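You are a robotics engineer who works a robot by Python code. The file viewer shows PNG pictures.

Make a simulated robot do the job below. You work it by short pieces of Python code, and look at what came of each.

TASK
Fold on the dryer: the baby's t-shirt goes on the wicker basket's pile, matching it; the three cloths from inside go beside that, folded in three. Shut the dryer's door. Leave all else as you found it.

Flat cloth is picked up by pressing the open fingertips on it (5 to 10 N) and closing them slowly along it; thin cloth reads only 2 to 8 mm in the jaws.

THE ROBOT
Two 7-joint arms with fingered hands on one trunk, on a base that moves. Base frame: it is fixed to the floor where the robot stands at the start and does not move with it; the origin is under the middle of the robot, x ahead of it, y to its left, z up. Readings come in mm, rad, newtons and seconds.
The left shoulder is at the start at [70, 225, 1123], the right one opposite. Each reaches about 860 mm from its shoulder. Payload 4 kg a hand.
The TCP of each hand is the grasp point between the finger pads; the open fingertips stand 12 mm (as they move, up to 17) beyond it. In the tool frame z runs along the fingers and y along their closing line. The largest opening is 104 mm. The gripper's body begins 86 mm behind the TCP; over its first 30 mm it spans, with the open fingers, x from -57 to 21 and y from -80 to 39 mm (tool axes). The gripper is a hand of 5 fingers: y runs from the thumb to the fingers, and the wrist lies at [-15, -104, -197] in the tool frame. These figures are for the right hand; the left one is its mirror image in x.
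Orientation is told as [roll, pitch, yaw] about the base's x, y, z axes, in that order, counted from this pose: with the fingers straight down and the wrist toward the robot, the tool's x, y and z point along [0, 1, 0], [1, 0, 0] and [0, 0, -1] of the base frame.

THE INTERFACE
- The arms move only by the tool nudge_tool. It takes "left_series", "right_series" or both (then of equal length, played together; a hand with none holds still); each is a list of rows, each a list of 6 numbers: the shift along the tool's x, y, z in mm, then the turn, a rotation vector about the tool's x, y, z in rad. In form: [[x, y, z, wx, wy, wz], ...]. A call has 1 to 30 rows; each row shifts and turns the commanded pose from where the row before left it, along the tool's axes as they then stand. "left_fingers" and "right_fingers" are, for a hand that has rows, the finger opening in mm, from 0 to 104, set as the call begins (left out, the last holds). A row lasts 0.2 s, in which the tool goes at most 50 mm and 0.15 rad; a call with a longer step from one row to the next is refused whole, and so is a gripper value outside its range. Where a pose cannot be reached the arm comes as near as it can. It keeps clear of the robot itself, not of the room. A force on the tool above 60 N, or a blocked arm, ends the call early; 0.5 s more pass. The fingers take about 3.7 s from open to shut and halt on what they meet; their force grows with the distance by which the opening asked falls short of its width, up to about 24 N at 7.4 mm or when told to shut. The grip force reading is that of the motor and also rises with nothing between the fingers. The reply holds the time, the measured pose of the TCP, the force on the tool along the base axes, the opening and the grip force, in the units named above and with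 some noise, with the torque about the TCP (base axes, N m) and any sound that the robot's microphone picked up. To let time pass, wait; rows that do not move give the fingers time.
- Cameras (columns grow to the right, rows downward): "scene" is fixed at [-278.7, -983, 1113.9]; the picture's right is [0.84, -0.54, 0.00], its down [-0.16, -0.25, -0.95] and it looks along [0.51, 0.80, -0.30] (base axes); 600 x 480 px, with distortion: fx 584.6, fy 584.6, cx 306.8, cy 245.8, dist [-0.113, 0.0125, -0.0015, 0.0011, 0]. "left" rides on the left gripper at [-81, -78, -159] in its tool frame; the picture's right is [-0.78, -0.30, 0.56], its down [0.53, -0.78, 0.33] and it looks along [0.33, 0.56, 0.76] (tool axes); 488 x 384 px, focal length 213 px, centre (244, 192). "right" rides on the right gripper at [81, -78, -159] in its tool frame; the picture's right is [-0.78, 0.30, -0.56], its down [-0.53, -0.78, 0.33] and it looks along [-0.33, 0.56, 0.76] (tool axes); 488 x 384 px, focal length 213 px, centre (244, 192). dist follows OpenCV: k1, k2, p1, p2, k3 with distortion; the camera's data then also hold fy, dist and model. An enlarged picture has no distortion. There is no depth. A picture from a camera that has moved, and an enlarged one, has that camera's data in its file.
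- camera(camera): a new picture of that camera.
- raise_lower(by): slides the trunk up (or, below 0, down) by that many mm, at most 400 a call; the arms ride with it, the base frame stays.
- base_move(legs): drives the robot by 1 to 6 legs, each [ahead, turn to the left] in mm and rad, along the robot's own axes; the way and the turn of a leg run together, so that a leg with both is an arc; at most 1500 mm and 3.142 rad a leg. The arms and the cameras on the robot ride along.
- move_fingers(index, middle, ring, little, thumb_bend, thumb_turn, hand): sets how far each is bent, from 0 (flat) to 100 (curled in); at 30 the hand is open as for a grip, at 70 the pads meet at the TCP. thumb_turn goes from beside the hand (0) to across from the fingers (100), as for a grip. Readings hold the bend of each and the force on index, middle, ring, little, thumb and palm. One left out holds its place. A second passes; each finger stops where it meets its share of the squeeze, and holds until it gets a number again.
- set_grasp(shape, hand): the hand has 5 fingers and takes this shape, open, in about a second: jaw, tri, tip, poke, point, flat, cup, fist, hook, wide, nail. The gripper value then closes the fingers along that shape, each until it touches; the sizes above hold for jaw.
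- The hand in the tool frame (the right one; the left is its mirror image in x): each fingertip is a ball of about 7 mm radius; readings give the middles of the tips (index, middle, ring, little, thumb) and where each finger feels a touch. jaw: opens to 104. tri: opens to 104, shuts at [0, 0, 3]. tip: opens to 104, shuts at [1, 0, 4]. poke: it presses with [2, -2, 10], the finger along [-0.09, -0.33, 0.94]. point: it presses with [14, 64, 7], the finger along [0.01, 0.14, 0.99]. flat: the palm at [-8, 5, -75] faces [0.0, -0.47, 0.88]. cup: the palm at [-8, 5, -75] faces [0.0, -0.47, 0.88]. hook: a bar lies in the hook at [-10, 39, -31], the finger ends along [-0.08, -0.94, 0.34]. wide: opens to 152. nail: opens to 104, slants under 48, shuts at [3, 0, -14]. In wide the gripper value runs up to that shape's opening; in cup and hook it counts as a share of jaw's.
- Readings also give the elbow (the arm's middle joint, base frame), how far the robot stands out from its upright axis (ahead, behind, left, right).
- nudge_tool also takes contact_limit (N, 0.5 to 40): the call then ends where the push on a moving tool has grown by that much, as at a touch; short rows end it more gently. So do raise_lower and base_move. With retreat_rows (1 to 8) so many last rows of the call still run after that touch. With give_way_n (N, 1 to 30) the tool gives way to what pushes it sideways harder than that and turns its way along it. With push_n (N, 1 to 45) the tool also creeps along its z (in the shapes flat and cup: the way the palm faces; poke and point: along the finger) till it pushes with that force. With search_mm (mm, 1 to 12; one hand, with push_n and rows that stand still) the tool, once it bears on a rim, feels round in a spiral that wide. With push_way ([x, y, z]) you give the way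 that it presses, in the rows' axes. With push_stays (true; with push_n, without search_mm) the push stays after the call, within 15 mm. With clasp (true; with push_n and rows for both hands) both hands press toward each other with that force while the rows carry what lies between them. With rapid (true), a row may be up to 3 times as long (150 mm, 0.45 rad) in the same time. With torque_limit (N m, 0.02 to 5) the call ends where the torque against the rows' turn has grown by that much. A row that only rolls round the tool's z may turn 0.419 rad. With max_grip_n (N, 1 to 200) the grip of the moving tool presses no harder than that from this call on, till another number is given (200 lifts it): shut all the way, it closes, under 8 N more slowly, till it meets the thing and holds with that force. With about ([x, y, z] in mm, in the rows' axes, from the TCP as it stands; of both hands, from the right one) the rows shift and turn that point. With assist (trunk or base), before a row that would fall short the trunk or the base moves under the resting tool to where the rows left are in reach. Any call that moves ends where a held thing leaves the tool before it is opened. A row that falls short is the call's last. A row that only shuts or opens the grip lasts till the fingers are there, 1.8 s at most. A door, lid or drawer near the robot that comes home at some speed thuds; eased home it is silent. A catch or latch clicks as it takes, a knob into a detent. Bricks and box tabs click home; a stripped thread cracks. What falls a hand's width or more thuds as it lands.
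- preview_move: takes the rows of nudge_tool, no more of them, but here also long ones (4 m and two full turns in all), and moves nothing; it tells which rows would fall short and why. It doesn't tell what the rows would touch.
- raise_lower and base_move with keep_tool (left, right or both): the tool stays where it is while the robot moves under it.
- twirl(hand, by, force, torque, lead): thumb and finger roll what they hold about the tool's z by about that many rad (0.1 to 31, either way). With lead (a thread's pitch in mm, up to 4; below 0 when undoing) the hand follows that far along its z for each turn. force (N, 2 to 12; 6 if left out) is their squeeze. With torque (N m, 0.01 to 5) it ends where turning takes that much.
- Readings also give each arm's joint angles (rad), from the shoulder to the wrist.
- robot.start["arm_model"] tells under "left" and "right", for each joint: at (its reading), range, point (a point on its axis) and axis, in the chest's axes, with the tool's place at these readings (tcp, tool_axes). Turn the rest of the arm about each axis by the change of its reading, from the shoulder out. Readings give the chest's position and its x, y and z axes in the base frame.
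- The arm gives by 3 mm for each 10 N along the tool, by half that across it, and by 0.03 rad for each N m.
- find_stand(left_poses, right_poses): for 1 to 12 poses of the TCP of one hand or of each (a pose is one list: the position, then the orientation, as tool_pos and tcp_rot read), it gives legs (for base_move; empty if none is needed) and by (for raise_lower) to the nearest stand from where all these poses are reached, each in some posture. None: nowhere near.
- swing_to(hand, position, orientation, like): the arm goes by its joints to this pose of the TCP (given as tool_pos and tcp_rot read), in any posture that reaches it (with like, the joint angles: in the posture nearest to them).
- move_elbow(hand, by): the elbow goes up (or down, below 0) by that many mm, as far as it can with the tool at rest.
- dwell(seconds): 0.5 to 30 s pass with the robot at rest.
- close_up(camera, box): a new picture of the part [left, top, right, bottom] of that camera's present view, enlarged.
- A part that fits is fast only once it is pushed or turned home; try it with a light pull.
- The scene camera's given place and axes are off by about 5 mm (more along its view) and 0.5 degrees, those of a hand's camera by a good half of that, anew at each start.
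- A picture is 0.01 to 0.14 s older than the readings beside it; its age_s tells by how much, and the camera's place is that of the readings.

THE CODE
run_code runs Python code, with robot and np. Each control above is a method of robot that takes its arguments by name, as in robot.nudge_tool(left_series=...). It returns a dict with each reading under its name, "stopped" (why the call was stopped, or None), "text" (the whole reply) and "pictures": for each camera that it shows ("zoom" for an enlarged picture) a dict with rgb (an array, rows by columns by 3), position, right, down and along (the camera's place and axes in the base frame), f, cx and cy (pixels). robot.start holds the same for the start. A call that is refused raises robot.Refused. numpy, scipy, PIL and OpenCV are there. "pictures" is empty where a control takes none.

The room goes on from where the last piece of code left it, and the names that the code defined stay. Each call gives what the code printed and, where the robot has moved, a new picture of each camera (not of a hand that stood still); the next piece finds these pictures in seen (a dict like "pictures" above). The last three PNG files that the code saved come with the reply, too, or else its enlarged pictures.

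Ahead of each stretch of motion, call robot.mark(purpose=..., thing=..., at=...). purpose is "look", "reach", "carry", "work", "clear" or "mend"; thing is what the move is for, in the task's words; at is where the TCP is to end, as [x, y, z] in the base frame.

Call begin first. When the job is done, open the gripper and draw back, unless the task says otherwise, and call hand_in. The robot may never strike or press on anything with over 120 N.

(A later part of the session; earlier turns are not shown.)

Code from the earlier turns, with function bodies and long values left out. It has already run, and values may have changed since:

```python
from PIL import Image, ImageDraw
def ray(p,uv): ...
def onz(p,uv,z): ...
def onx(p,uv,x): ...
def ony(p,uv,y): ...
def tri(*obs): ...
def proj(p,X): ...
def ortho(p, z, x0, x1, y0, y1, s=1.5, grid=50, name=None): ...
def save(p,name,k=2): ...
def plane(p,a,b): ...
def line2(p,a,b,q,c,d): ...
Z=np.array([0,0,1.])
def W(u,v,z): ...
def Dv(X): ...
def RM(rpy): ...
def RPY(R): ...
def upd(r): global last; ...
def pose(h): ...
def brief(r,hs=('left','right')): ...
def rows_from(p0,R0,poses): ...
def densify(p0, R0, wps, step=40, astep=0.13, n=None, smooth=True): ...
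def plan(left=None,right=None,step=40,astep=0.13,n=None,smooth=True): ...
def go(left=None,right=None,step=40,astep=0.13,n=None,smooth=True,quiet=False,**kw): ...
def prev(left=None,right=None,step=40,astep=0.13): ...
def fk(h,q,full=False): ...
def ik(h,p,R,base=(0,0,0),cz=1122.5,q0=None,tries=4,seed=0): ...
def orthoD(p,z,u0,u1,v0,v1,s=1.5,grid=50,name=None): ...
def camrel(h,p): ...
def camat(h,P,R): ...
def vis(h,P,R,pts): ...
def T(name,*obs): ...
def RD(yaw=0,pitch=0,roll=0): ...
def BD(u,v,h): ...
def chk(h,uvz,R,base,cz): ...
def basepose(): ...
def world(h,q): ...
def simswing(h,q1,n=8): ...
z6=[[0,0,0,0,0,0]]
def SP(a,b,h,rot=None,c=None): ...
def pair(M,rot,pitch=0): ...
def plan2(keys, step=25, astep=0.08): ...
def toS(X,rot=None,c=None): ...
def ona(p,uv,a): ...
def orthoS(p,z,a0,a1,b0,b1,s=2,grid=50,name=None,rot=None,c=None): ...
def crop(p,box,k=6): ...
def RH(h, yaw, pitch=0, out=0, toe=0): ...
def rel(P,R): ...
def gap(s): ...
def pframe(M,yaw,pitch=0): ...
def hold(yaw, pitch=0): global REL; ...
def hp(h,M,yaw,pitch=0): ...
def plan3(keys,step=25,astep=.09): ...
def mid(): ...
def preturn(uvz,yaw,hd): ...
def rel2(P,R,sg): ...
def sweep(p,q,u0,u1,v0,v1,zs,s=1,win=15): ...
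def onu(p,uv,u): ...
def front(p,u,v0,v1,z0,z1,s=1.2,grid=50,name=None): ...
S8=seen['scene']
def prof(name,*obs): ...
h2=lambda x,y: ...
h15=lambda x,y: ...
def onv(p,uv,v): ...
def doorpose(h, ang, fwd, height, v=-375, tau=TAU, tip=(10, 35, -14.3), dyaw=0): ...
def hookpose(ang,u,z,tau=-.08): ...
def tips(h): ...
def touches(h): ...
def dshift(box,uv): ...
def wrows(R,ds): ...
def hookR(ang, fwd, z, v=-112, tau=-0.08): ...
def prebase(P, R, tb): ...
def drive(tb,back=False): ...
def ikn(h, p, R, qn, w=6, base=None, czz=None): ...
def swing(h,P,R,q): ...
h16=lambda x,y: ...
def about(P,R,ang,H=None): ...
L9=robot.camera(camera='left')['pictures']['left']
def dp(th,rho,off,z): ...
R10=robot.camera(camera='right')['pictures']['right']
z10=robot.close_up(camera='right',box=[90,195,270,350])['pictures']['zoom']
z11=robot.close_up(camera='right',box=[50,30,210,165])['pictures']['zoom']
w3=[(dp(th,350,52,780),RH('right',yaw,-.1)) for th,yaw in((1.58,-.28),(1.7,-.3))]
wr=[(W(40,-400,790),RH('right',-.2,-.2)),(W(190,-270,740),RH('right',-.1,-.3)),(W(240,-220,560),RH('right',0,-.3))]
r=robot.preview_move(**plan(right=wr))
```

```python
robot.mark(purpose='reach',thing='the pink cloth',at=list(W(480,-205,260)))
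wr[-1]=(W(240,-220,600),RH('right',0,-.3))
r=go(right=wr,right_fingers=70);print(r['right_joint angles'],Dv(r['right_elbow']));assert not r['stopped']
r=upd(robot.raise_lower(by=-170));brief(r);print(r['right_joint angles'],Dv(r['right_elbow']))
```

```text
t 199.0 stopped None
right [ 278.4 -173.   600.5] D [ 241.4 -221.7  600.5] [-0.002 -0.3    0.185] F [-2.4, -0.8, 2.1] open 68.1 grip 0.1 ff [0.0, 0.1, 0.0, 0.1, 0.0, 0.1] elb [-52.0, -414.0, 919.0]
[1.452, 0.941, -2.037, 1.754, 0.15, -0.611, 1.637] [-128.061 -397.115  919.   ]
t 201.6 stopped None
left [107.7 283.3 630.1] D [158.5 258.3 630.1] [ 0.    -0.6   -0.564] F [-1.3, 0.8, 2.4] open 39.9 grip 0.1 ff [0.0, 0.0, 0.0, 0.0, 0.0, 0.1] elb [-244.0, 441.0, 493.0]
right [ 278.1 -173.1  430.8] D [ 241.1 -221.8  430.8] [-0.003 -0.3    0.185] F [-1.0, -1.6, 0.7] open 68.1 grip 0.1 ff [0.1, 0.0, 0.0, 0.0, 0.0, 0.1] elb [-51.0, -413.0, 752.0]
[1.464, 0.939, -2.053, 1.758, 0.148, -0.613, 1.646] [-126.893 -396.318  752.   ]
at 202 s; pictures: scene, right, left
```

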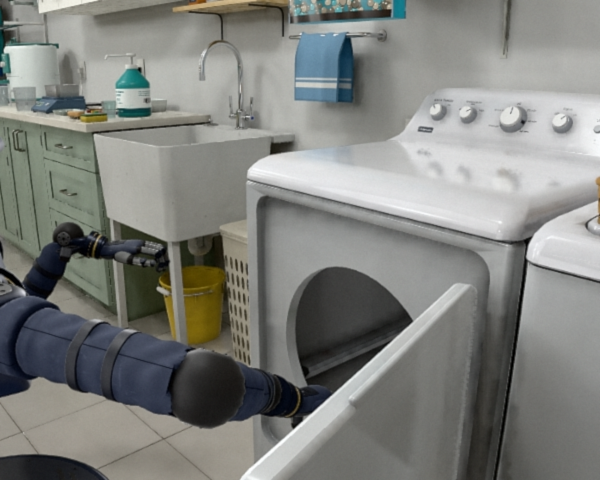

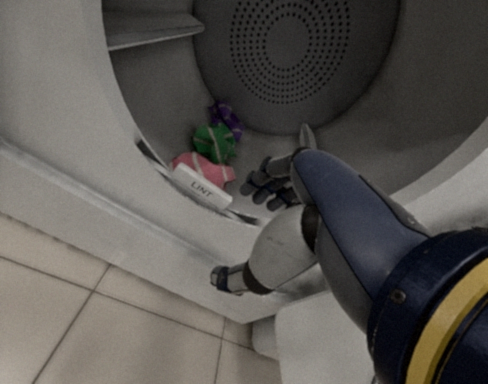

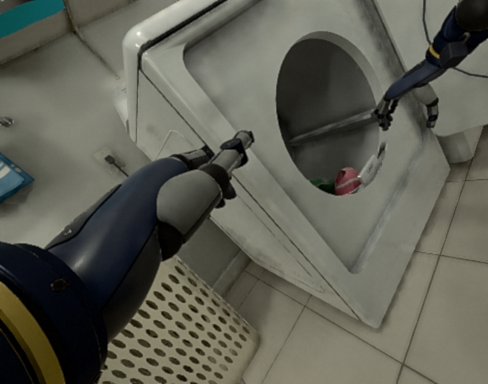

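```python
r=upd(robot.base_move(legs=[[0,0.25]],keep_tool='right'));brief(r);print(basepose(),Dv(r['right_elbow']),r['right_joint angles'])
assert not r['stopped'] and Dv(r['right_elbow'])[1]>-450
r=upd(robot.base_move(legs=[[215,0]]));brief(r);print(basepose(),Dv(r['right_elbow']))
zc=robot.close_up(camera='right',box=[120,130,330,340])['pictures']['zoom']
```

```text
t 204.5 stopped None
left [ 37.5 388.3 629.1] D [109.  374.6 629.1] [ 0.    -0.599 -0.309] F [-0.6, 1.9, 0.4] open 39.9 grip 0.1 ff [0.1, 0.0, 0.1, 0.0, 0.0, 0.0] elb [-344.0, 454.0, 494.0]
right [ 278.9 -170.9  430.1] D [ 242.3 -219.8  430.1] [-0.002 -0.304  0.19 ] F [2.3, -2.3, 1.4] open 68.1 grip 0.2 ff [0.0, 0.0, 0.1, 0.0, 0.0, 0.0] elb [-37.0, -417.0, 759.0]
[-325.292  120.374    0.087] [-113.88  -402.851  759.   ] [1.398, 1.337, -2.032, 1.927, 0.01, -0.639, 1.716]
t 206.3 stopped None
left [240.9 451.2 629. ] D [320.6 398.5 629. ] [-0.002 -0.599 -0.3  ] F [-1.0, 0.8, 2.9] open 39.9 grip 0.0 ff [0.0, 0.0, 0.0, 0.0, 0.0, 0.0] elb [-141.0, 514.0, 494.0]
right [ 486.7 -106.1  429.8] D [ 458.5 -194.7  429.8] [-0.002 -0.304  0.199] F [-0.3, -2.0, 1.4] open 68.1 grip 0.1 ff [0.0, 0.0, 0.0, 0.1, 0.1, 0.0] elb [173.0, -355.0, 759.0]
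[-111.341  141.466    0.1  ] [ 103.985 -380.974  759.   ]
at 206 s; pictures: scene, right, left, 233_zoom.png
```

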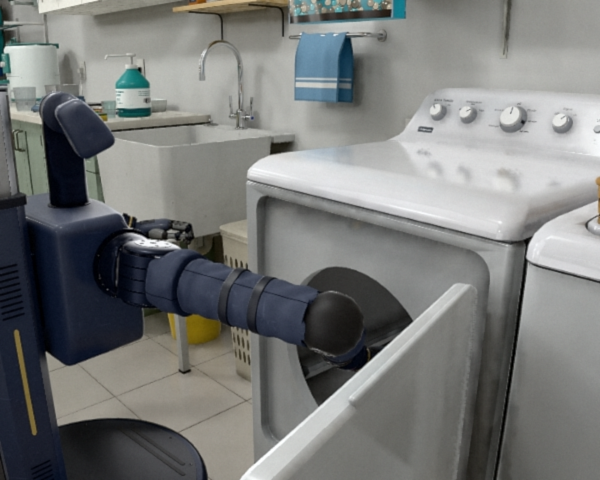

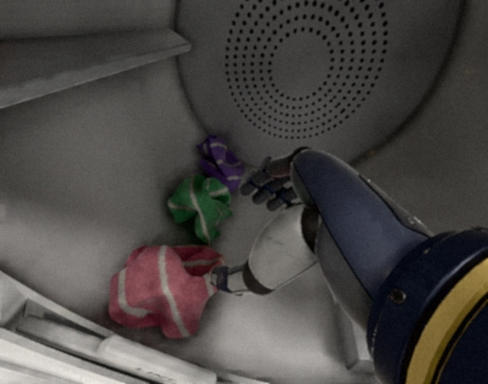

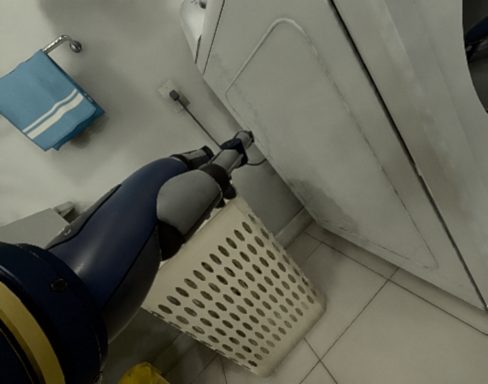

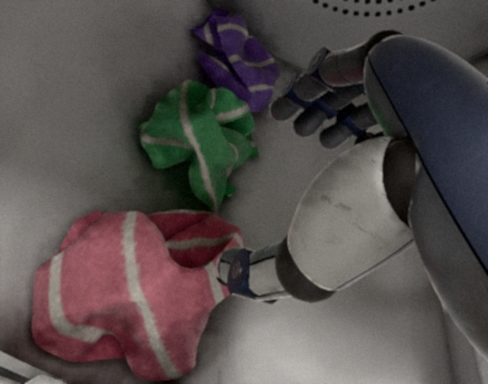

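```python
R12=seen['right']
def bright(im,g=1.0):
    a=im.astype(float)/255;a=a/np.percentile(a,99.5);return (np.clip(a,0,1)**g*255).astype(np.uint8)
zpk=robot.close_up(camera='right',box=[100,232,240,345])['pictures']['zoom'];save(bright(zpk['rgb']),'a.png',2)
zgr=robot.close_up(camera='right',box=[155,165,255,250])['pictures']['zoom'];save(bright(zgr['rgb'],.8),'b.png',1.6)
Image.fromarray(np.hstack([bright(orthoD(p,280,380,900,-340,-80,1.8,50),.8) for p in (z10,z11,R12)])).save('c.png')
```

```text
at 206 s; pictures: a.png, b.png, c.png
```

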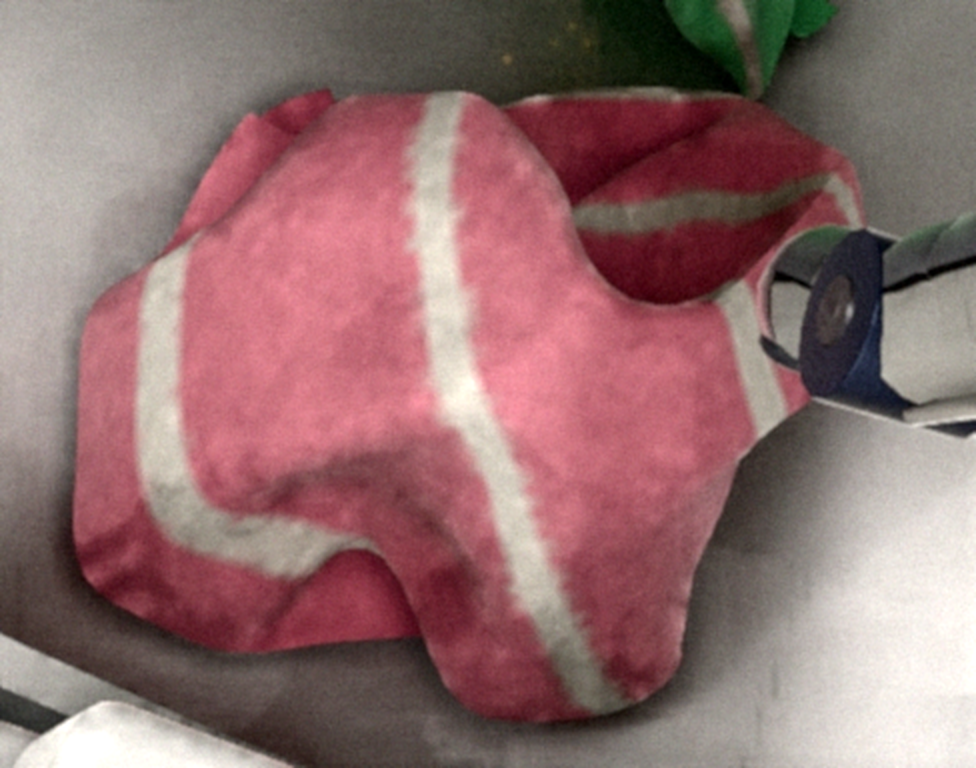

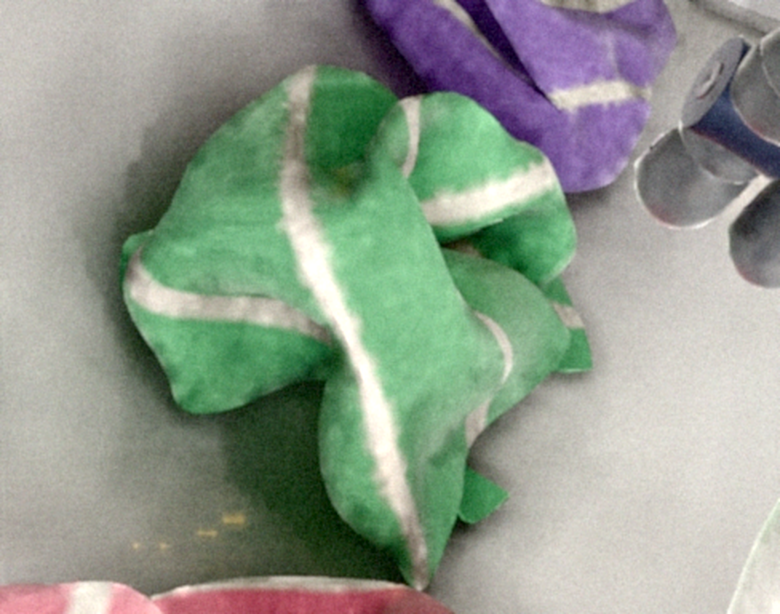

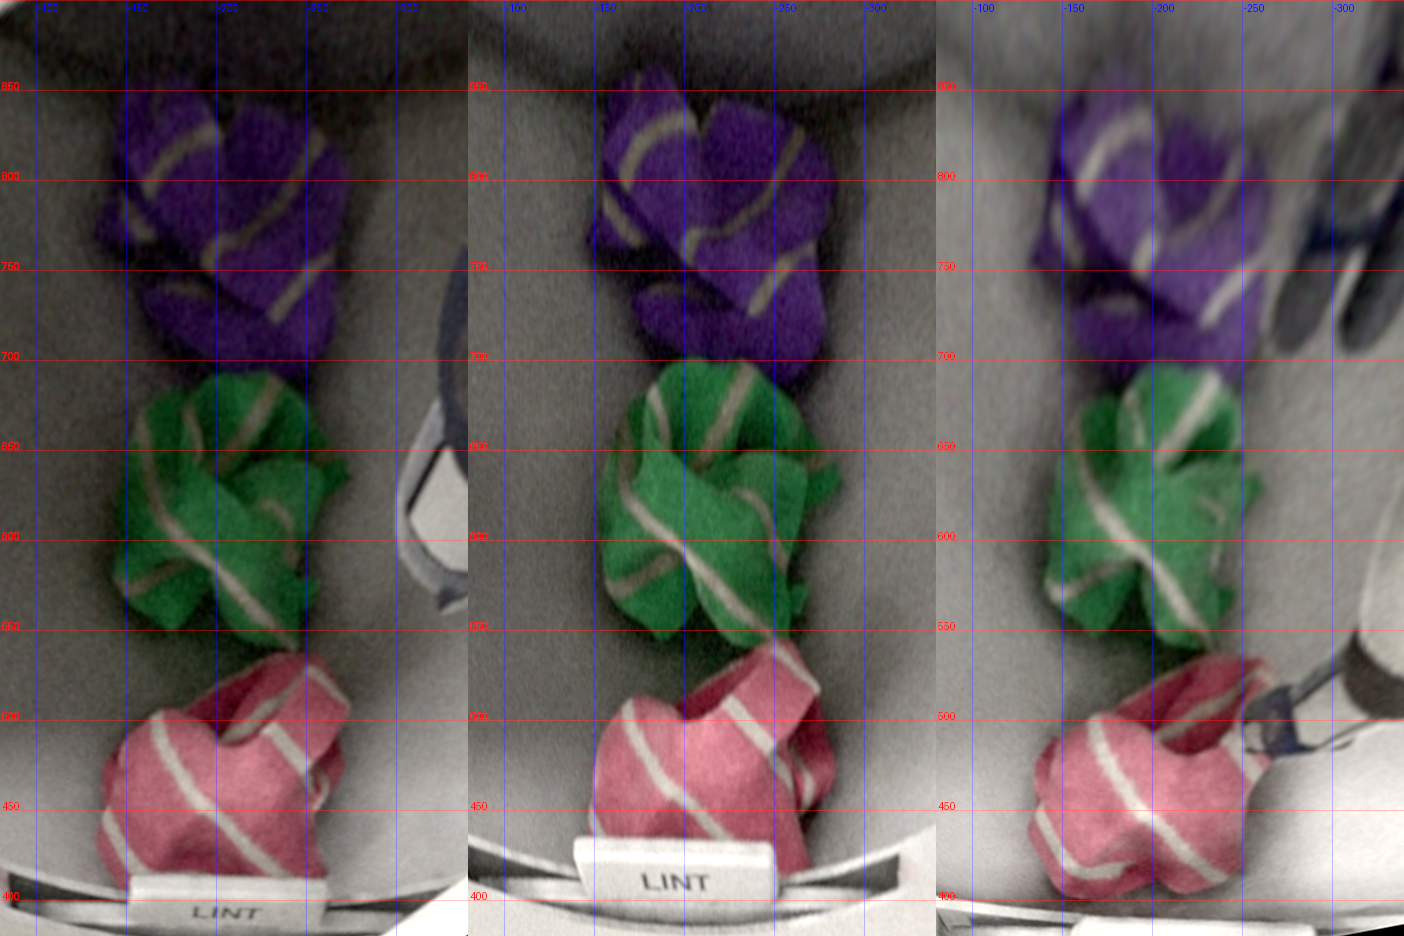

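```python
Rg=RH('right',.15,-.1)
wr=[(W(484,-228,390),RH('right',.1,-.18)),(W(490,-243,318),Rg)]
r=robot.preview_move(**plan(right=wr+[(W(490,-243,262),Rg)]));print(r['text'][:100]);assert 'every row is in reach' in r['text']
robot.mark(purpose='reach',thing='the pink cloth',at=list(W(490,-243,264)))
r=go(right=wr,step=25,right_fingers=60);print(r['right_joint angles'],Dv(r['right_elbow']))
R13=robot.camera(camera='right')['pictures']['right']
Image.fromarray(np.hstack([bright(orthoD(p,z,380,600,-340,-100,2.2,20),.8) for p,z in ((R12,285),(R13,285))])).save('c.png')
```

```text
every row is in reach
right fingertips at the last pose, as now bent (base frame): [[564.0, -128.0, 
t 208.0 stopped None
right [ 526.2 -147.5  317.8] D [ 489.6 -242.8  317.8] [ 0.007 -0.098  0.337] F [-0.1, -1.6, 1.8] open 58.9 grip 0.1 ff [0.0, 0.0, 0.0, 0.0, 0.0, 0.0] elb [225.0, -308.0, 726.0]
[1.278, 1.101, -2.1, 1.375, 0.248, -0.171, 1.525] [ 163.817 -344.461  726.   ]
at 208 s; pictures: scene, right, c.png
```

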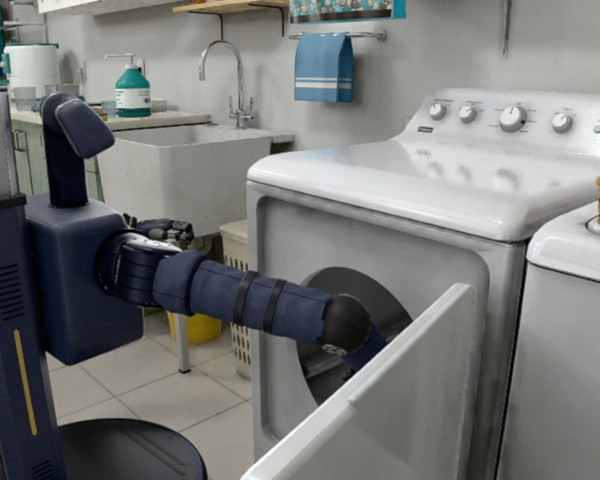

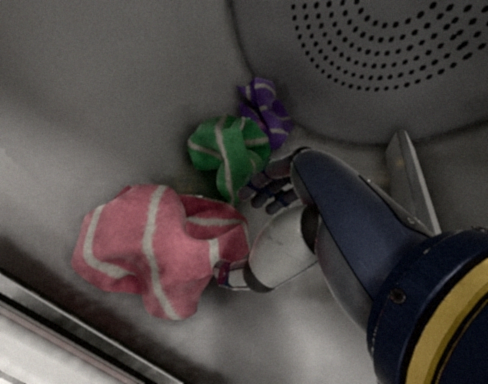

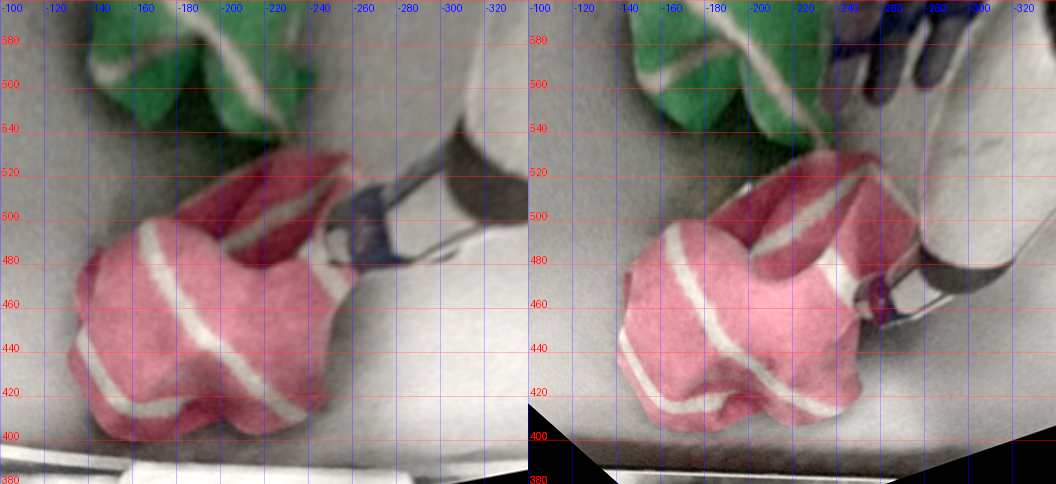

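```python
r=go(right=[(W(481,-246,296),Rg),(W(479,-247,262),Rg)],step=12)
r=upd(robot.nudge_tool(right_series=z6*6,right_fingers=0));brief(r,['right']);print(r['right_fingertips'])
robot.mark(purpose='carry',thing='the pink cloth',at=list(W(620,0,990)))
r=go(right=[(W(481,-240,320),Rg),(W(478,-215,430),RH('right',.05,-.25))],step=25);print(Dv(r['right_elbow']))
```

```text
t 209.3 stopped None
right [ 517.5 -154.2  261.8] D [ 479.8 -247.7  261.8] [ 0.    -0.103  0.339] F [0.1, -2.0, 1.9] open 58.9 grip 0.1 ff [0.0, 0.0, 0.0, 0.0, 0.1, 0.0] elb [213.0, -300.0, 674.0]
t 213.3 stopped None
right [ 517.3 -154.1  262.3] D [ 479.6 -247.6  262.3] [ 0.    -0.105  0.337] F [0.2, -1.8, 2.3] open 0.0 grip 24.5 ff [0.1, 0.0, 0.0, 0.0, 0.1, 0.0] elb [213.0, -300.0, 674.0]
[[5.1, 2.7, 4.3], [-7.9, 0.9, 4.6], [-26.7, -1.0, 1.5], [-43.3, 40.0, -11.9], [-0.1, -12.1, 2.9]]
t 215.2 stopped None
right [ 509.3 -121.3  429.5] D [ 477.9 -213.9  429.5] [-0.009 -0.251  0.237] F [-0.3, -1.8, 0.1] open 0.0 grip 23.8 ff [0.0, 0.0, 0.1, 0.0, 0.1, 0.1] elb [178.0, -351.0, 762.0]
[ 109.642 -377.973  762.   ]
at 215 s; pictures: scene, right
```

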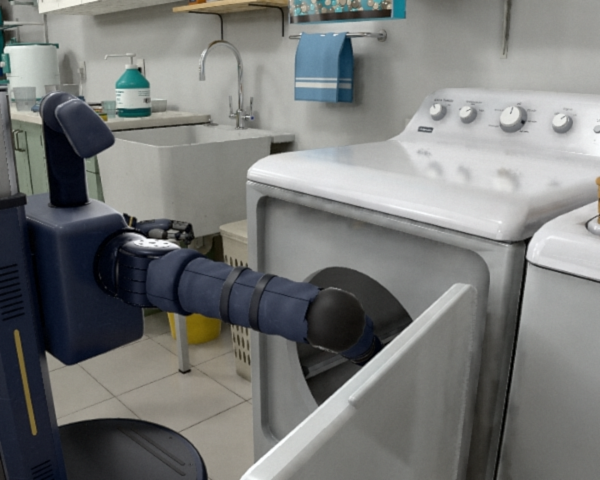

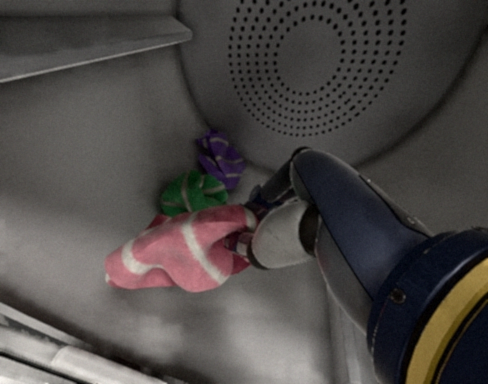

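```python
Rc_=RH('right',.05,-.25)
wr=[(W(440,-205,490),Rc_),(W(340,-212,490),Rc_),(W(262,-235,455),Rc_)]
r=robot.preview_move(**plan(right=wr,step=25));print(r['text'][:200]);assert 'every row is in reach' in r['text']
r=go(right=wr,step=25);print(Dv(r['right_elbow']),r['right_joint angles'])
```

```text
every row is in reach
right fingertips at the last pose, as now bent (base frame): [[304.0, -176.0, 453.0], [305.0, -189.0, 452.0], [308.0, -208.0, 455.0], [347.0, -215.0, 478.0], [291.0, -184.0, 449.
t 218.3 stopped None
right [ 301.3 -182.   456.5] D [ 262.2 -234.8  456.5] [-0.002 -0.246  0.237] F [0.5, -2.8, 0.6] open 0.0 grip 24.0 ff [0.0, 0.1, 0.0, 0.1, 0.0, 0.0] elb [-52.0, -403.0, 772.0]
[-126.016 -386.307  772.   ] [1.566, 2.047, -2.271, 2.375, 0.042, -0.476, 1.262]
at 218 s; pictures: scene, right
```

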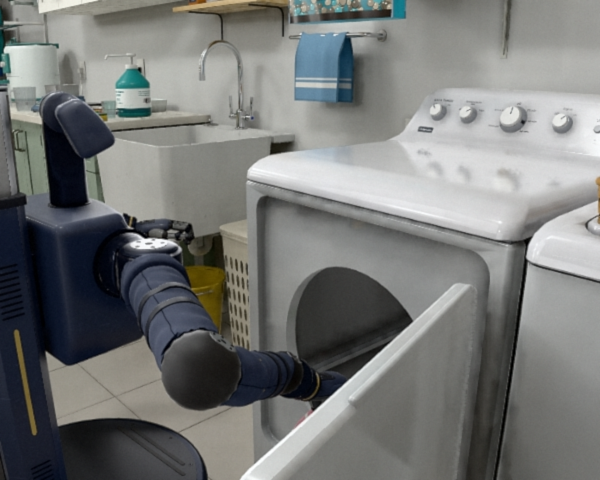

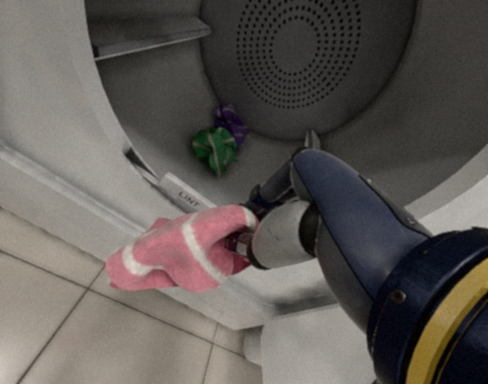

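```python
r=upd(robot.raise_lower(by=400));assert not r['stopped'],r['text']
r=upd(robot.raise_lower(by=160));brief(r);print(r['chest position'])
zc=robot.close_up(camera='scene',box=[240,130,440,330])['pictures']['zoom']
```

```text
t 227.7 stopped None
left [ 241.   450.8 1188.2] D [ 320.6  398.1 1188.2] [-0.002 -0.6   -0.3  ] F [-1.3, -0.3, 1.4] open 39.9 grip 0.1 ff [0.0, 0.0, 0.0, 0.0, 0.0, 0.0] elb [-142.0, 513.0, 1054.0]
right [ 301.5 -182.2 1015.7] D [ 262.4 -235.1 1015.7] [-0.003 -0.244  0.237] F [0.1, -2.7, 0.3] open 0.0 grip 23.6 ff [0.0, 0.0, 0.0, 0.1, 0.0, 0.0] elb [-52.0, -403.0, 1331.0]
[-135.0, 119.4, 1343.5]
at 228 s; pictures: scene, right, left, 250_zoom.png
```

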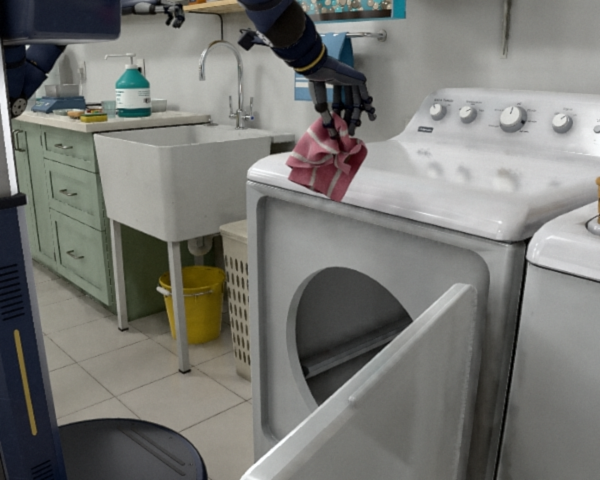

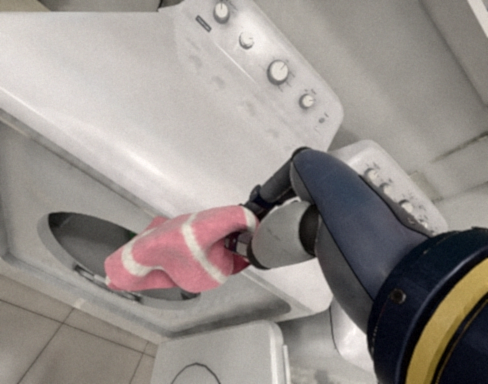

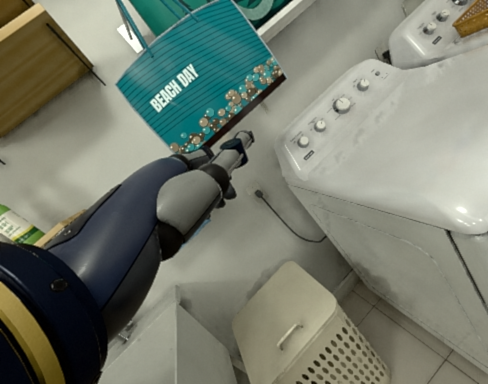

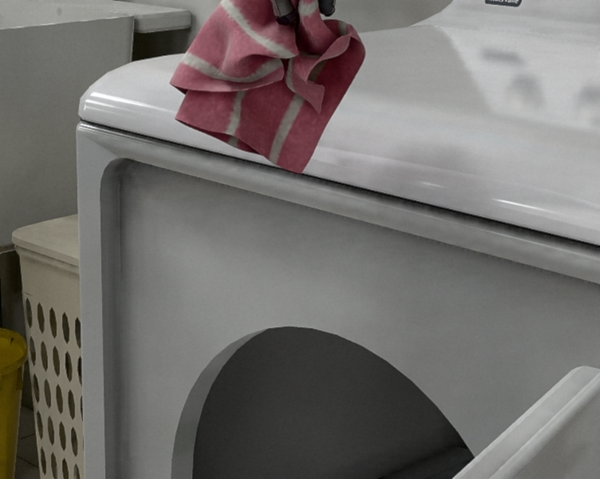

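```python
zc=robot.close_up(camera='scene',box=[270,105,390,210])['pictures']['zoom'];save(bright(zc['rgb']),'a.png',1.7)
print(Dv(onu(zc,(350,440),262)))
```

```text
[ 262.    -238.295  887.928]
at 228 s; pictures: a.png
```

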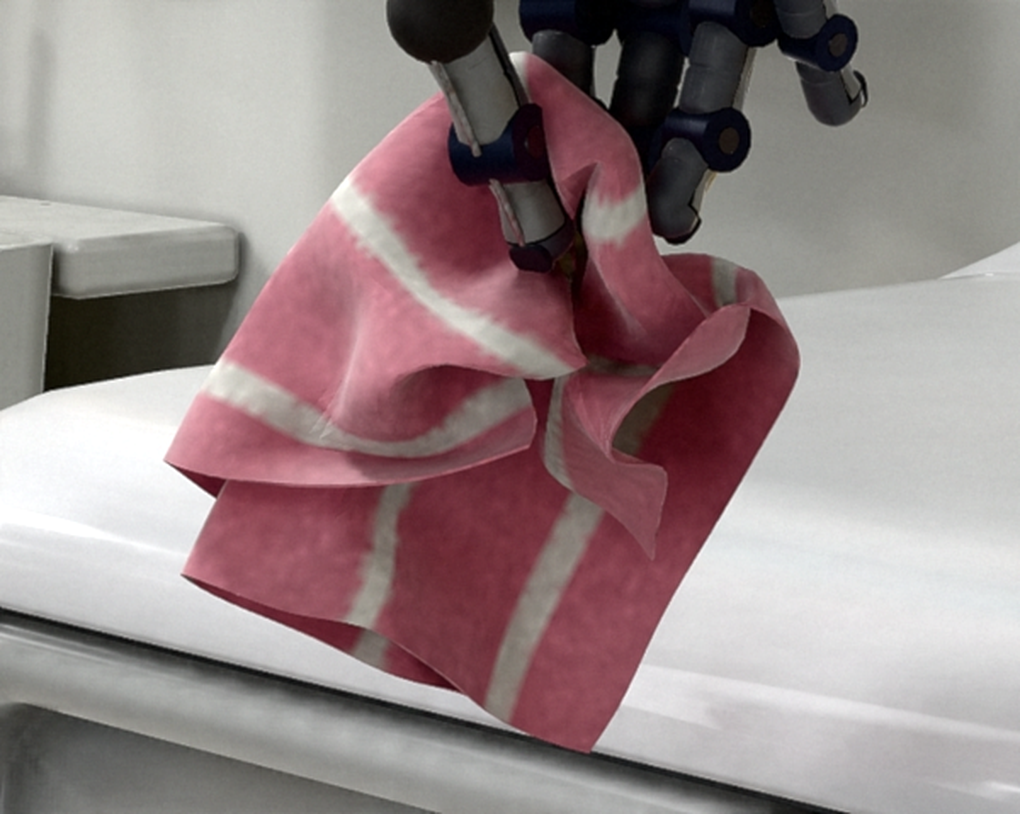

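```python
wr=[(W(340,-150,1075),RH('right',.05,-.25)),(W(450,-40,1065),RH('right',.05,-.25)),(W(530,-20,1010),RH('right',.05,-.25)),(W(590,-15,958),RH('right',.05,-.25))]
r=robot.preview_move(**plan(right=wr,step=30));print(r['text'][:200]);assert 'every row is in reach' in r['text']
robot.mark(purpose='carry',thing='the pink cloth',at=list(wr[-1][0]))
r=go(right=wr,step=30);print(Dv(r['right_elbow']),r['right_joint angles'])
P,R=pose('right')
robot.mark(purpose='clear',thing='the pink cloth',at=list(W(470,-110,1090)))
wp=[(P+Z*k*1.,R) for k in range(1,7)]+densify(P+Z*6,R,[(P+Z*60,R),(W(490,-90,1085),R)],step=25)
r=upd(robot.nudge_tool(right_series=rows_from(P,R,wp),right_fingers=60));brief(r,['right'])
zc=robot.close_up(camera='scene',box=[310,110,430,190])['pictures']['zoom']
Rn=robot.camera(camera='right')['pictures']['right'];orthoD(Rn,930,360,760,-220,160,2,50,'a.png');
```

```text
every row is in reach
right fingertips at the last pose, as now bent (base frame): [[584.0, 102.0, 958.0], [586.0, 89.0, 956.0], [588.0, 70.0, 960.0], [628.0, 63.0, 982.0], [571.0, 94.0, 954.0]]
t 231.9 stopped None
right [581.5  95.8 961.3] D [589.2 -14.  961.3] [ 0.005 -0.251  0.236] F [0.3, -1.9, 1.7] open 0.0 grip 24.3 ff [0.0, 0.0, 0.0, 0.0, 0.0, 0.1] elb [306.0, -178.0, 1295.0]
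[ 267.573 -231.786 1295.   ] [1.421, 0.651, -2.044, 1.428, 0.347, -0.702, 1.709]
t 235.3 stopped None
right [ 498.2    3.4 1083.5] D [ 490.1  -89.3 1083.5] [ 0.005 -0.251  0.236] F [-0.9, -2.2, 1.0] open 59.8 grip 0.0 ff [0.1, 0.0, 0.1, 0.0, 0.1, 0.0] elb [231.0, -308.0, 1364.0]
at 235 s; pictures: scene, right, a.png
```

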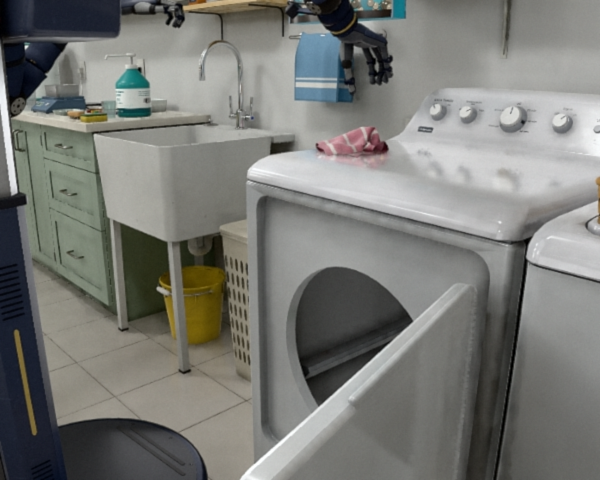

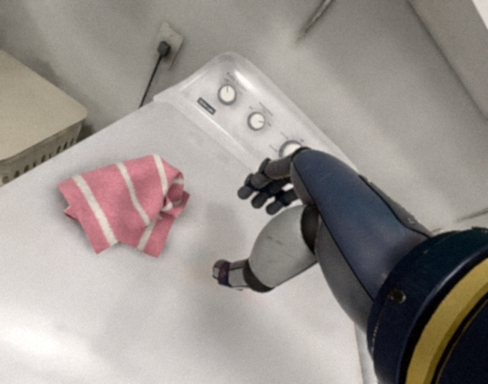

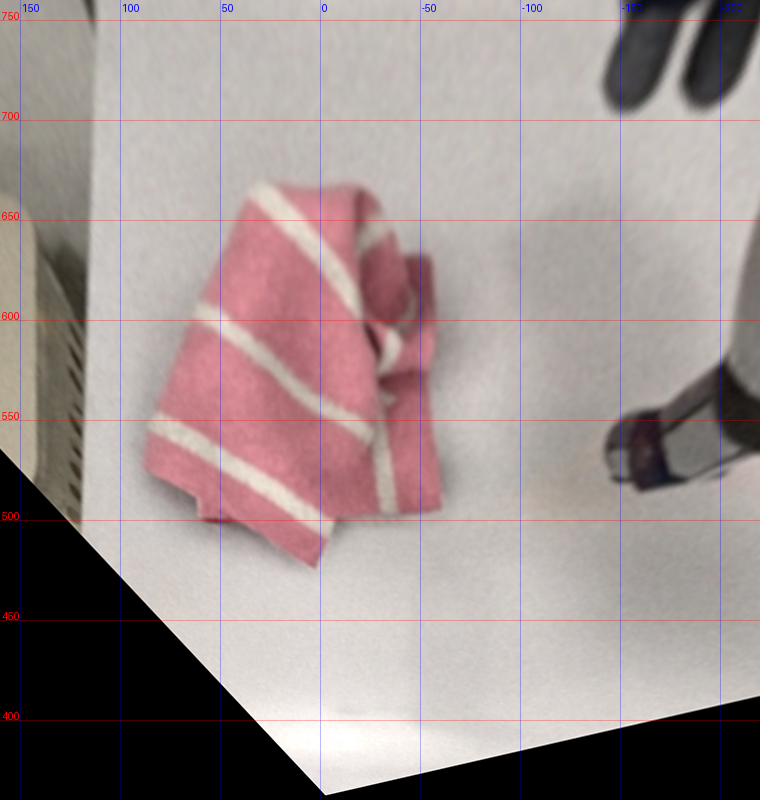

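```python
Rn_pink=Rn
def down_to_drum(dz):
    wr=[(W(350,-200,1050),Rc_),(W(255,-235,1020),Rc_)]
    r=robot.preview_move(**plan(right=wr));assert 'every row is in reach' in r['text'],r['text']
    r=go(right=wr,right_fingers=70,quiet=True);assert not r['stopped']
    r=upd(robot.raise_lower(by=-400));assert not r['stopped'],r['text']
    r=upd(robot.raise_lower(by=dz+400));brief(r,['right']);print(Dv(r['right_elbow']),r['right_joint angles'],r['chest position'])
robot.mark(purpose='reach',thing='the green cloth',at=list(W(610,-205,262)))
down_to_drum(-600)
Rg=RH('right',0,-.4)
wr=[(W(400,-215,425),RH('right',0,-.3)),(W(530,-210,385),Rg),(W(585,-210,335),Rg)]
r=robot.preview_move(**plan(right=wr+[(W(612,-205,258),Rg)]));print(r['text'][:200]);assert 'every row is in reach' in r['text']
r=go(right=wr,step=32);print(Dv(r['right_elbow']),r['right_joint angles'])
R14=robot.camera(camera='right')['pictures']['right'];zg=robot.close_up(camera='right',box=[110,110,290,290])['pictures']['zoom'];save(bright(zg['rgb'],.8),'a.png',2)
Image.fromarray(np.hstack([bright(orthoD(p,z,500,880,-320,-100,2.2,20),.8) for p,z in ((R13,280),(R14,280))])).save('c.png')
```

```text
t 245.8 stopped None
right [ 294.  -184.   420.8] D [ 254.7 -235.5  420.8] [ 0.003 -0.251  0.237] F [-0.3, -2.4, 0.2] open 69.5 grip 0.0 ff [0.0, 0.0, 0.0, 0.0, 0.0, 0.0] elb [-66.0, -401.0, 732.0]
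[-139.4   -381.739  732.   ] [1.564, 2.091, -2.264, 2.391, 0.066, -0.454, 1.22] [-135.2, 119.5, 743.9]
every row is in reach
right fingertips at the last pose, as now bent (base frame): [[678.0, -74.0, 271.0], [681.0, -91.0, 271.0], [684.0, -108.0, 275.0], [683.0, -123.0, 287.0], [602.0, -95.0, 238.0]]
t 248.7 stopped None
right [613.9 -97.2 335. ] D [ 585.1 -209.6  335. ] [ 0.002 -0.4    0.19 ] F [-1.5, 0.0, 1.6] open 69.5 grip 0.1 ff [0.0, 0.1, 0.0, 0.0, 0.1, 0.0] elb [249.0, -278.0, 675.0]
[ 192.975 -319.446  675.   ] [1.264, 0.984, -1.991, 1.326, -0.278, -0.428, 2.115]
at 249 s; pictures: scene, right, left, a.png, c.png
```

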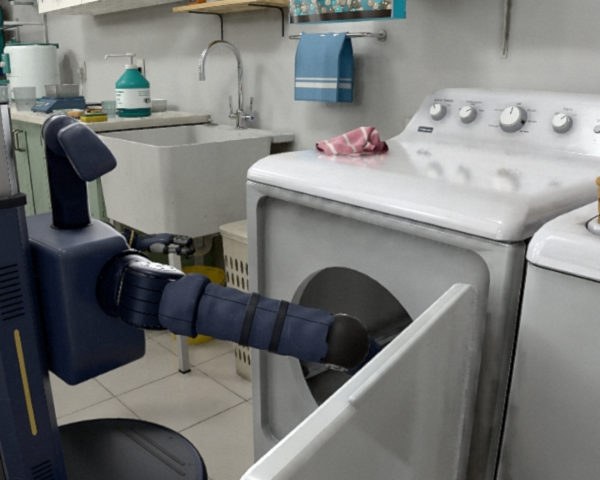

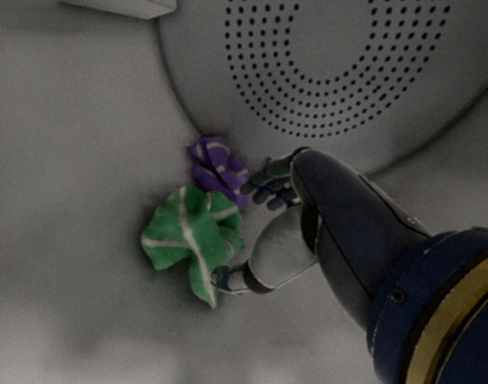

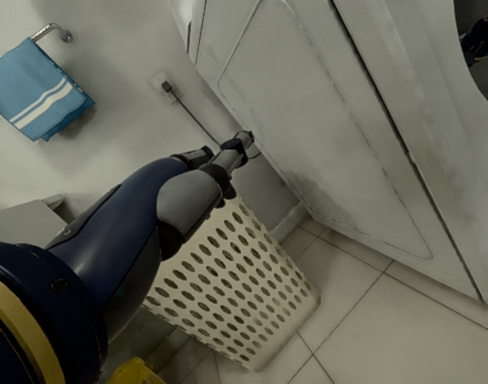

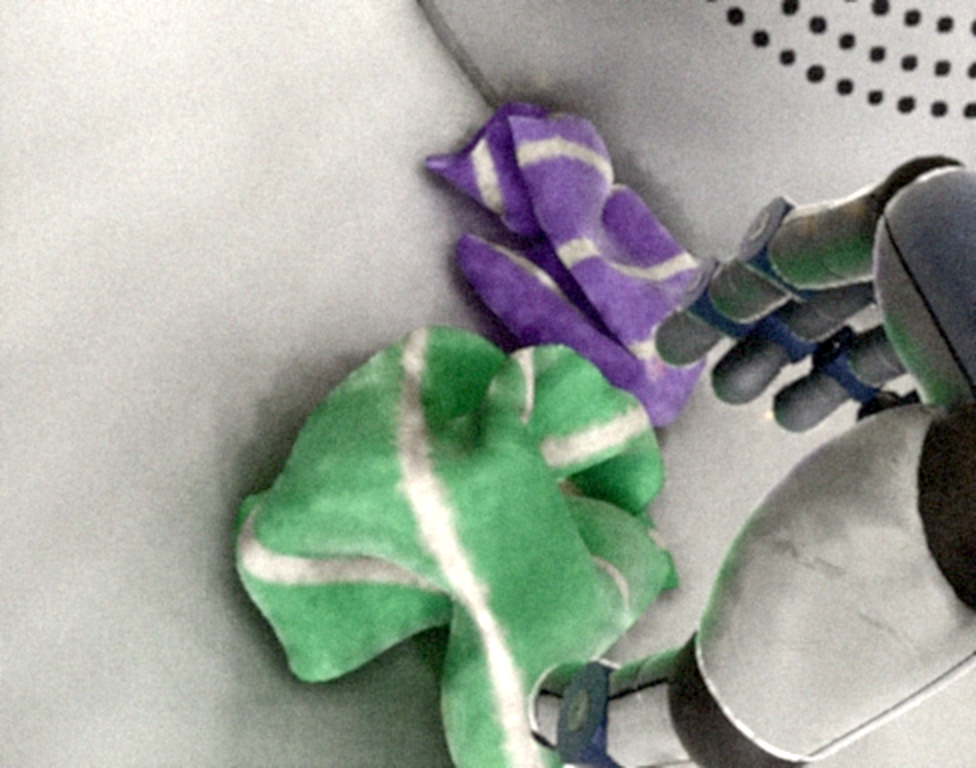

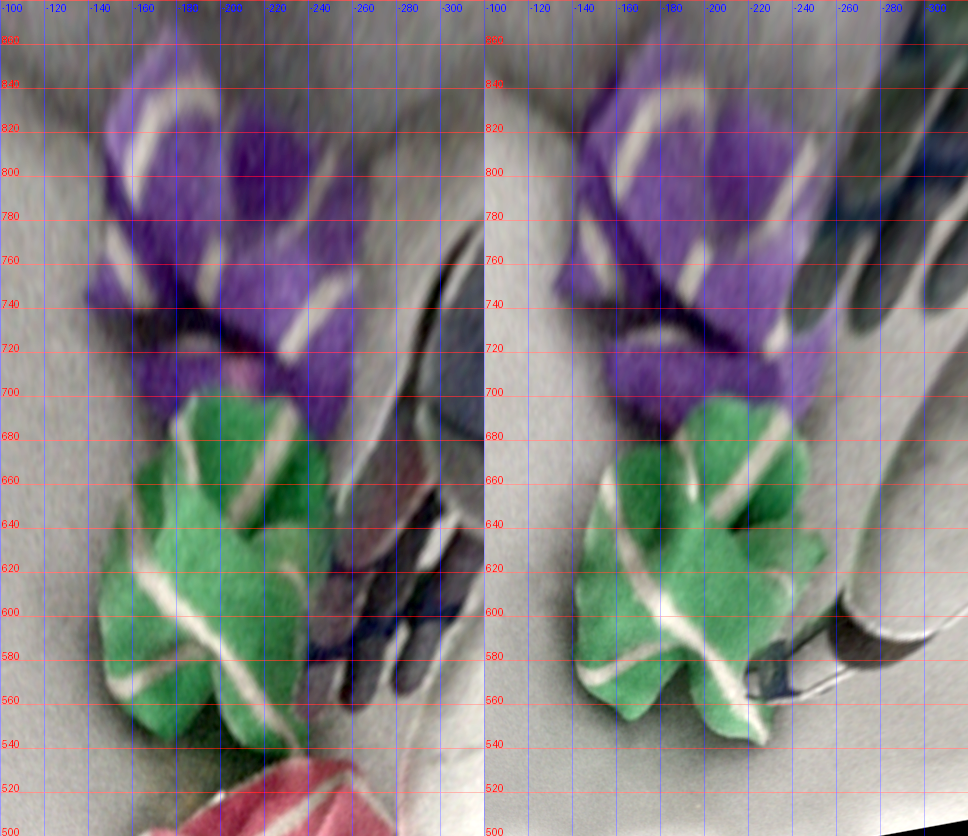

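```python
Rg=RH('right',0,-.25)
r=go(right=[(W(602,-198,298),Rg),(W(607,-197,257),Rg)],step=14,right_fingers=64);print(Dv(r['right_elbow']));assert not r['stopped']
r=upd(robot.nudge_tool(right_series=z6*4,right_fingers=0));brief(r,['right'])
robot.mark(purpose='carry',thing='the green cloth',at=list(W(600,-200,958)))
r=go(right=[(W(600,-198,320),Rg),(W(555,-200,440),Rc_)],step=28);print(Dv(r['right_elbow']))
```

```text
t 250.4 stopped None
right [633.6 -82.  258.1] D [ 607.3 -198.4  258.1] [ 0.    -0.248  0.185] F [-1.1, -1.2, 6.5] open 64.0 grip 0.1 ff [0.0, 0.0, 0.0, 0.0, 3.7, 0.0] elb [280.0, -208.0, 637.0]
[ 236.449 -256.429  637.   ]
t 254.1 stopped None
right [633.2 -82.  256.8] D [ 606.9 -198.3  256.8] [-0.002 -0.25   0.187] F [-1.2, -1.5, 3.2] open 0.0 grip 24.0 ff [0.1, 0.0, 0.0, 0.0, 0.0, 0.0] elb [279.0, -208.1, 636.0]
t 256.0 stopped None
right [581.7 -92.6 440. ] D [ 554.3 -199.1  440. ] [-0.002 -0.25   0.232] F [1.1, -1.1, 0.9] open 0.0 grip 23.8 ff [0.0, 0.0, 0.1, 0.0, 0.0, 0.0] elb [225.0, -315.0, 749.0]
[ 162.515 -351.339  749.   ]
at 256 s; pictures: scene, right
```

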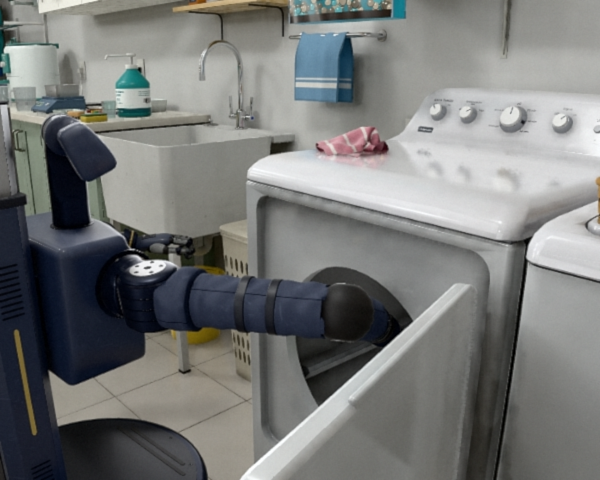

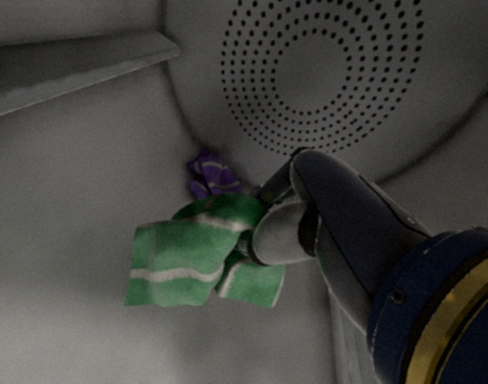

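```python
def out_and_up(dz,zend=428):
    wr=[(W(440,-205,475),Rc_),(W(340,-212,470),Rc_),(W(258,-237,zend),Rc_)]
    r=robot.preview_move(**plan(right=wr,step=28));assert 'every row is in reach' in r['text'],r['text']
    r=go(right=wr,step=28);assert not r['stopped']
    global Rout;Rout=robot.camera(camera='right')['pictures']['right']
    r=upd(robot.raise_lower(by=400));assert not r['stopped'],r['text']
    r=upd(robot.raise_lower(by=dz-400));brief(r,['right']);print(r['chest position'])
out_and_up(600)
zc=robot.close_up(camera='scene',box=[260,95,400,215])['pictures']['zoom']
```

```text
t 260.6 stopped None
right [ 297.8 -185.9  427.5] D [ 258.  -238.   427.5] [-0.002 -0.251  0.239] F [0.5, -2.5, 2.7] open 0.0 grip 24.2 ff [0.0, 0.0, 0.1, 0.0, 0.1, 0.0] elb [-81.0, -397.0, 715.0]
t 269.2 stopped None
right [ 298.3 -185.7 1027.5] D [ 258.6 -237.9 1027.5] [-0.002 -0.25   0.237] F [-0.7, -0.9, 1.1] open 0.0 grip 23.4 ff [0.1, 0.0, 0.0, 0.0, 0.1, 0.1] elb [-80.0, -397.0, 1315.0]
[-134.9, 119.5, 1343.1]
at 269 s; pictures: scene, right, left, 277_zoom.png
```

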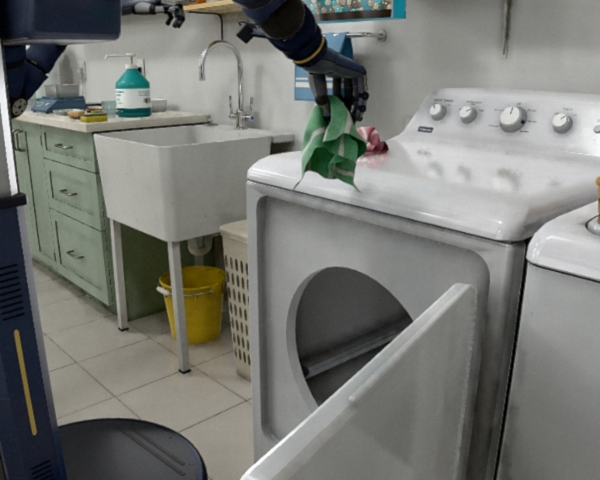

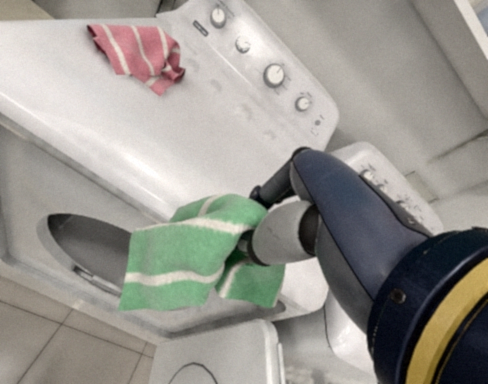

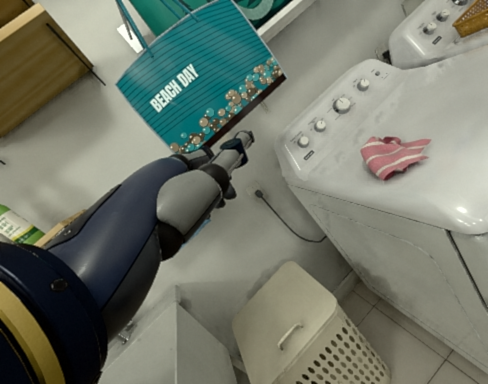

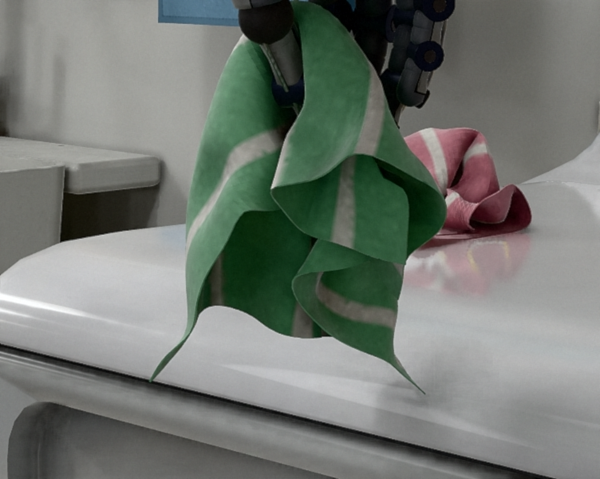

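```python
def park(u,v,h0=1075):
    wr=[(W(370,(v-237)/2,h0),Rc_),(W(u-150,v,h0-5),Rc_),(W(u-65,v,1012),Rc_),(W(u,v,958),Rc_)]
    r=robot.preview_move(**plan(right=wr,step=30));assert 'every row is in reach' in r['text'],r['text']
    r=go(right=wr,step=30);assert not r['stopped']
def letgo(end):
    P,R=pose('right')
    wp=[(P+Z*k*1.,R) for k in range(1,7)]+densify(P+Z*6,R,[(P+Z*70,R),(end,R)],step=25)
    r=upd(robot.nudge_tool(right_series=rows_from(P,R,wp),right_fingers=64));brief(r,['right'])
robot.mark(purpose='carry',thing='the green cloth',at=list(W(650,-170,958)))
park(650,-170)
robot.mark(purpose='clear',thing='the green cloth',at=list(W(520,-230,1085)))
letgo(W(520,-230,1085))
Rn=robot.camera(camera='right')['pictures']['right'];orthoD(Rn,930,400,800,-330,110,2,50,'a.png');
```

```text
t 273.1 stopped None
right [669.9 -44.8 958.7] D [ 649.9 -168.6  958.7] [ 0.002 -0.25   0.237] F [-0.9, -1.7, 2.5] open 0.0 grip 24.5 ff [0.1, 0.0, 0.0, 0.0, 0.0, 0.1] elb [295.0, -208.0, 1296.0]
t 276.6 stopped None
right [ 553.  -130.  1085.3] D [ 519.2 -230.5 1085.3] [ 0.    -0.253  0.237] F [-0.6, -1.6, 2.2] open 64.0 grip 0.1 ff [0.0, 0.0, 0.1, 0.1, 0.1, 0.0] elb [175.0, -354.0, 1354.0]
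at 277 s; pictures: scene, right, a.png
```

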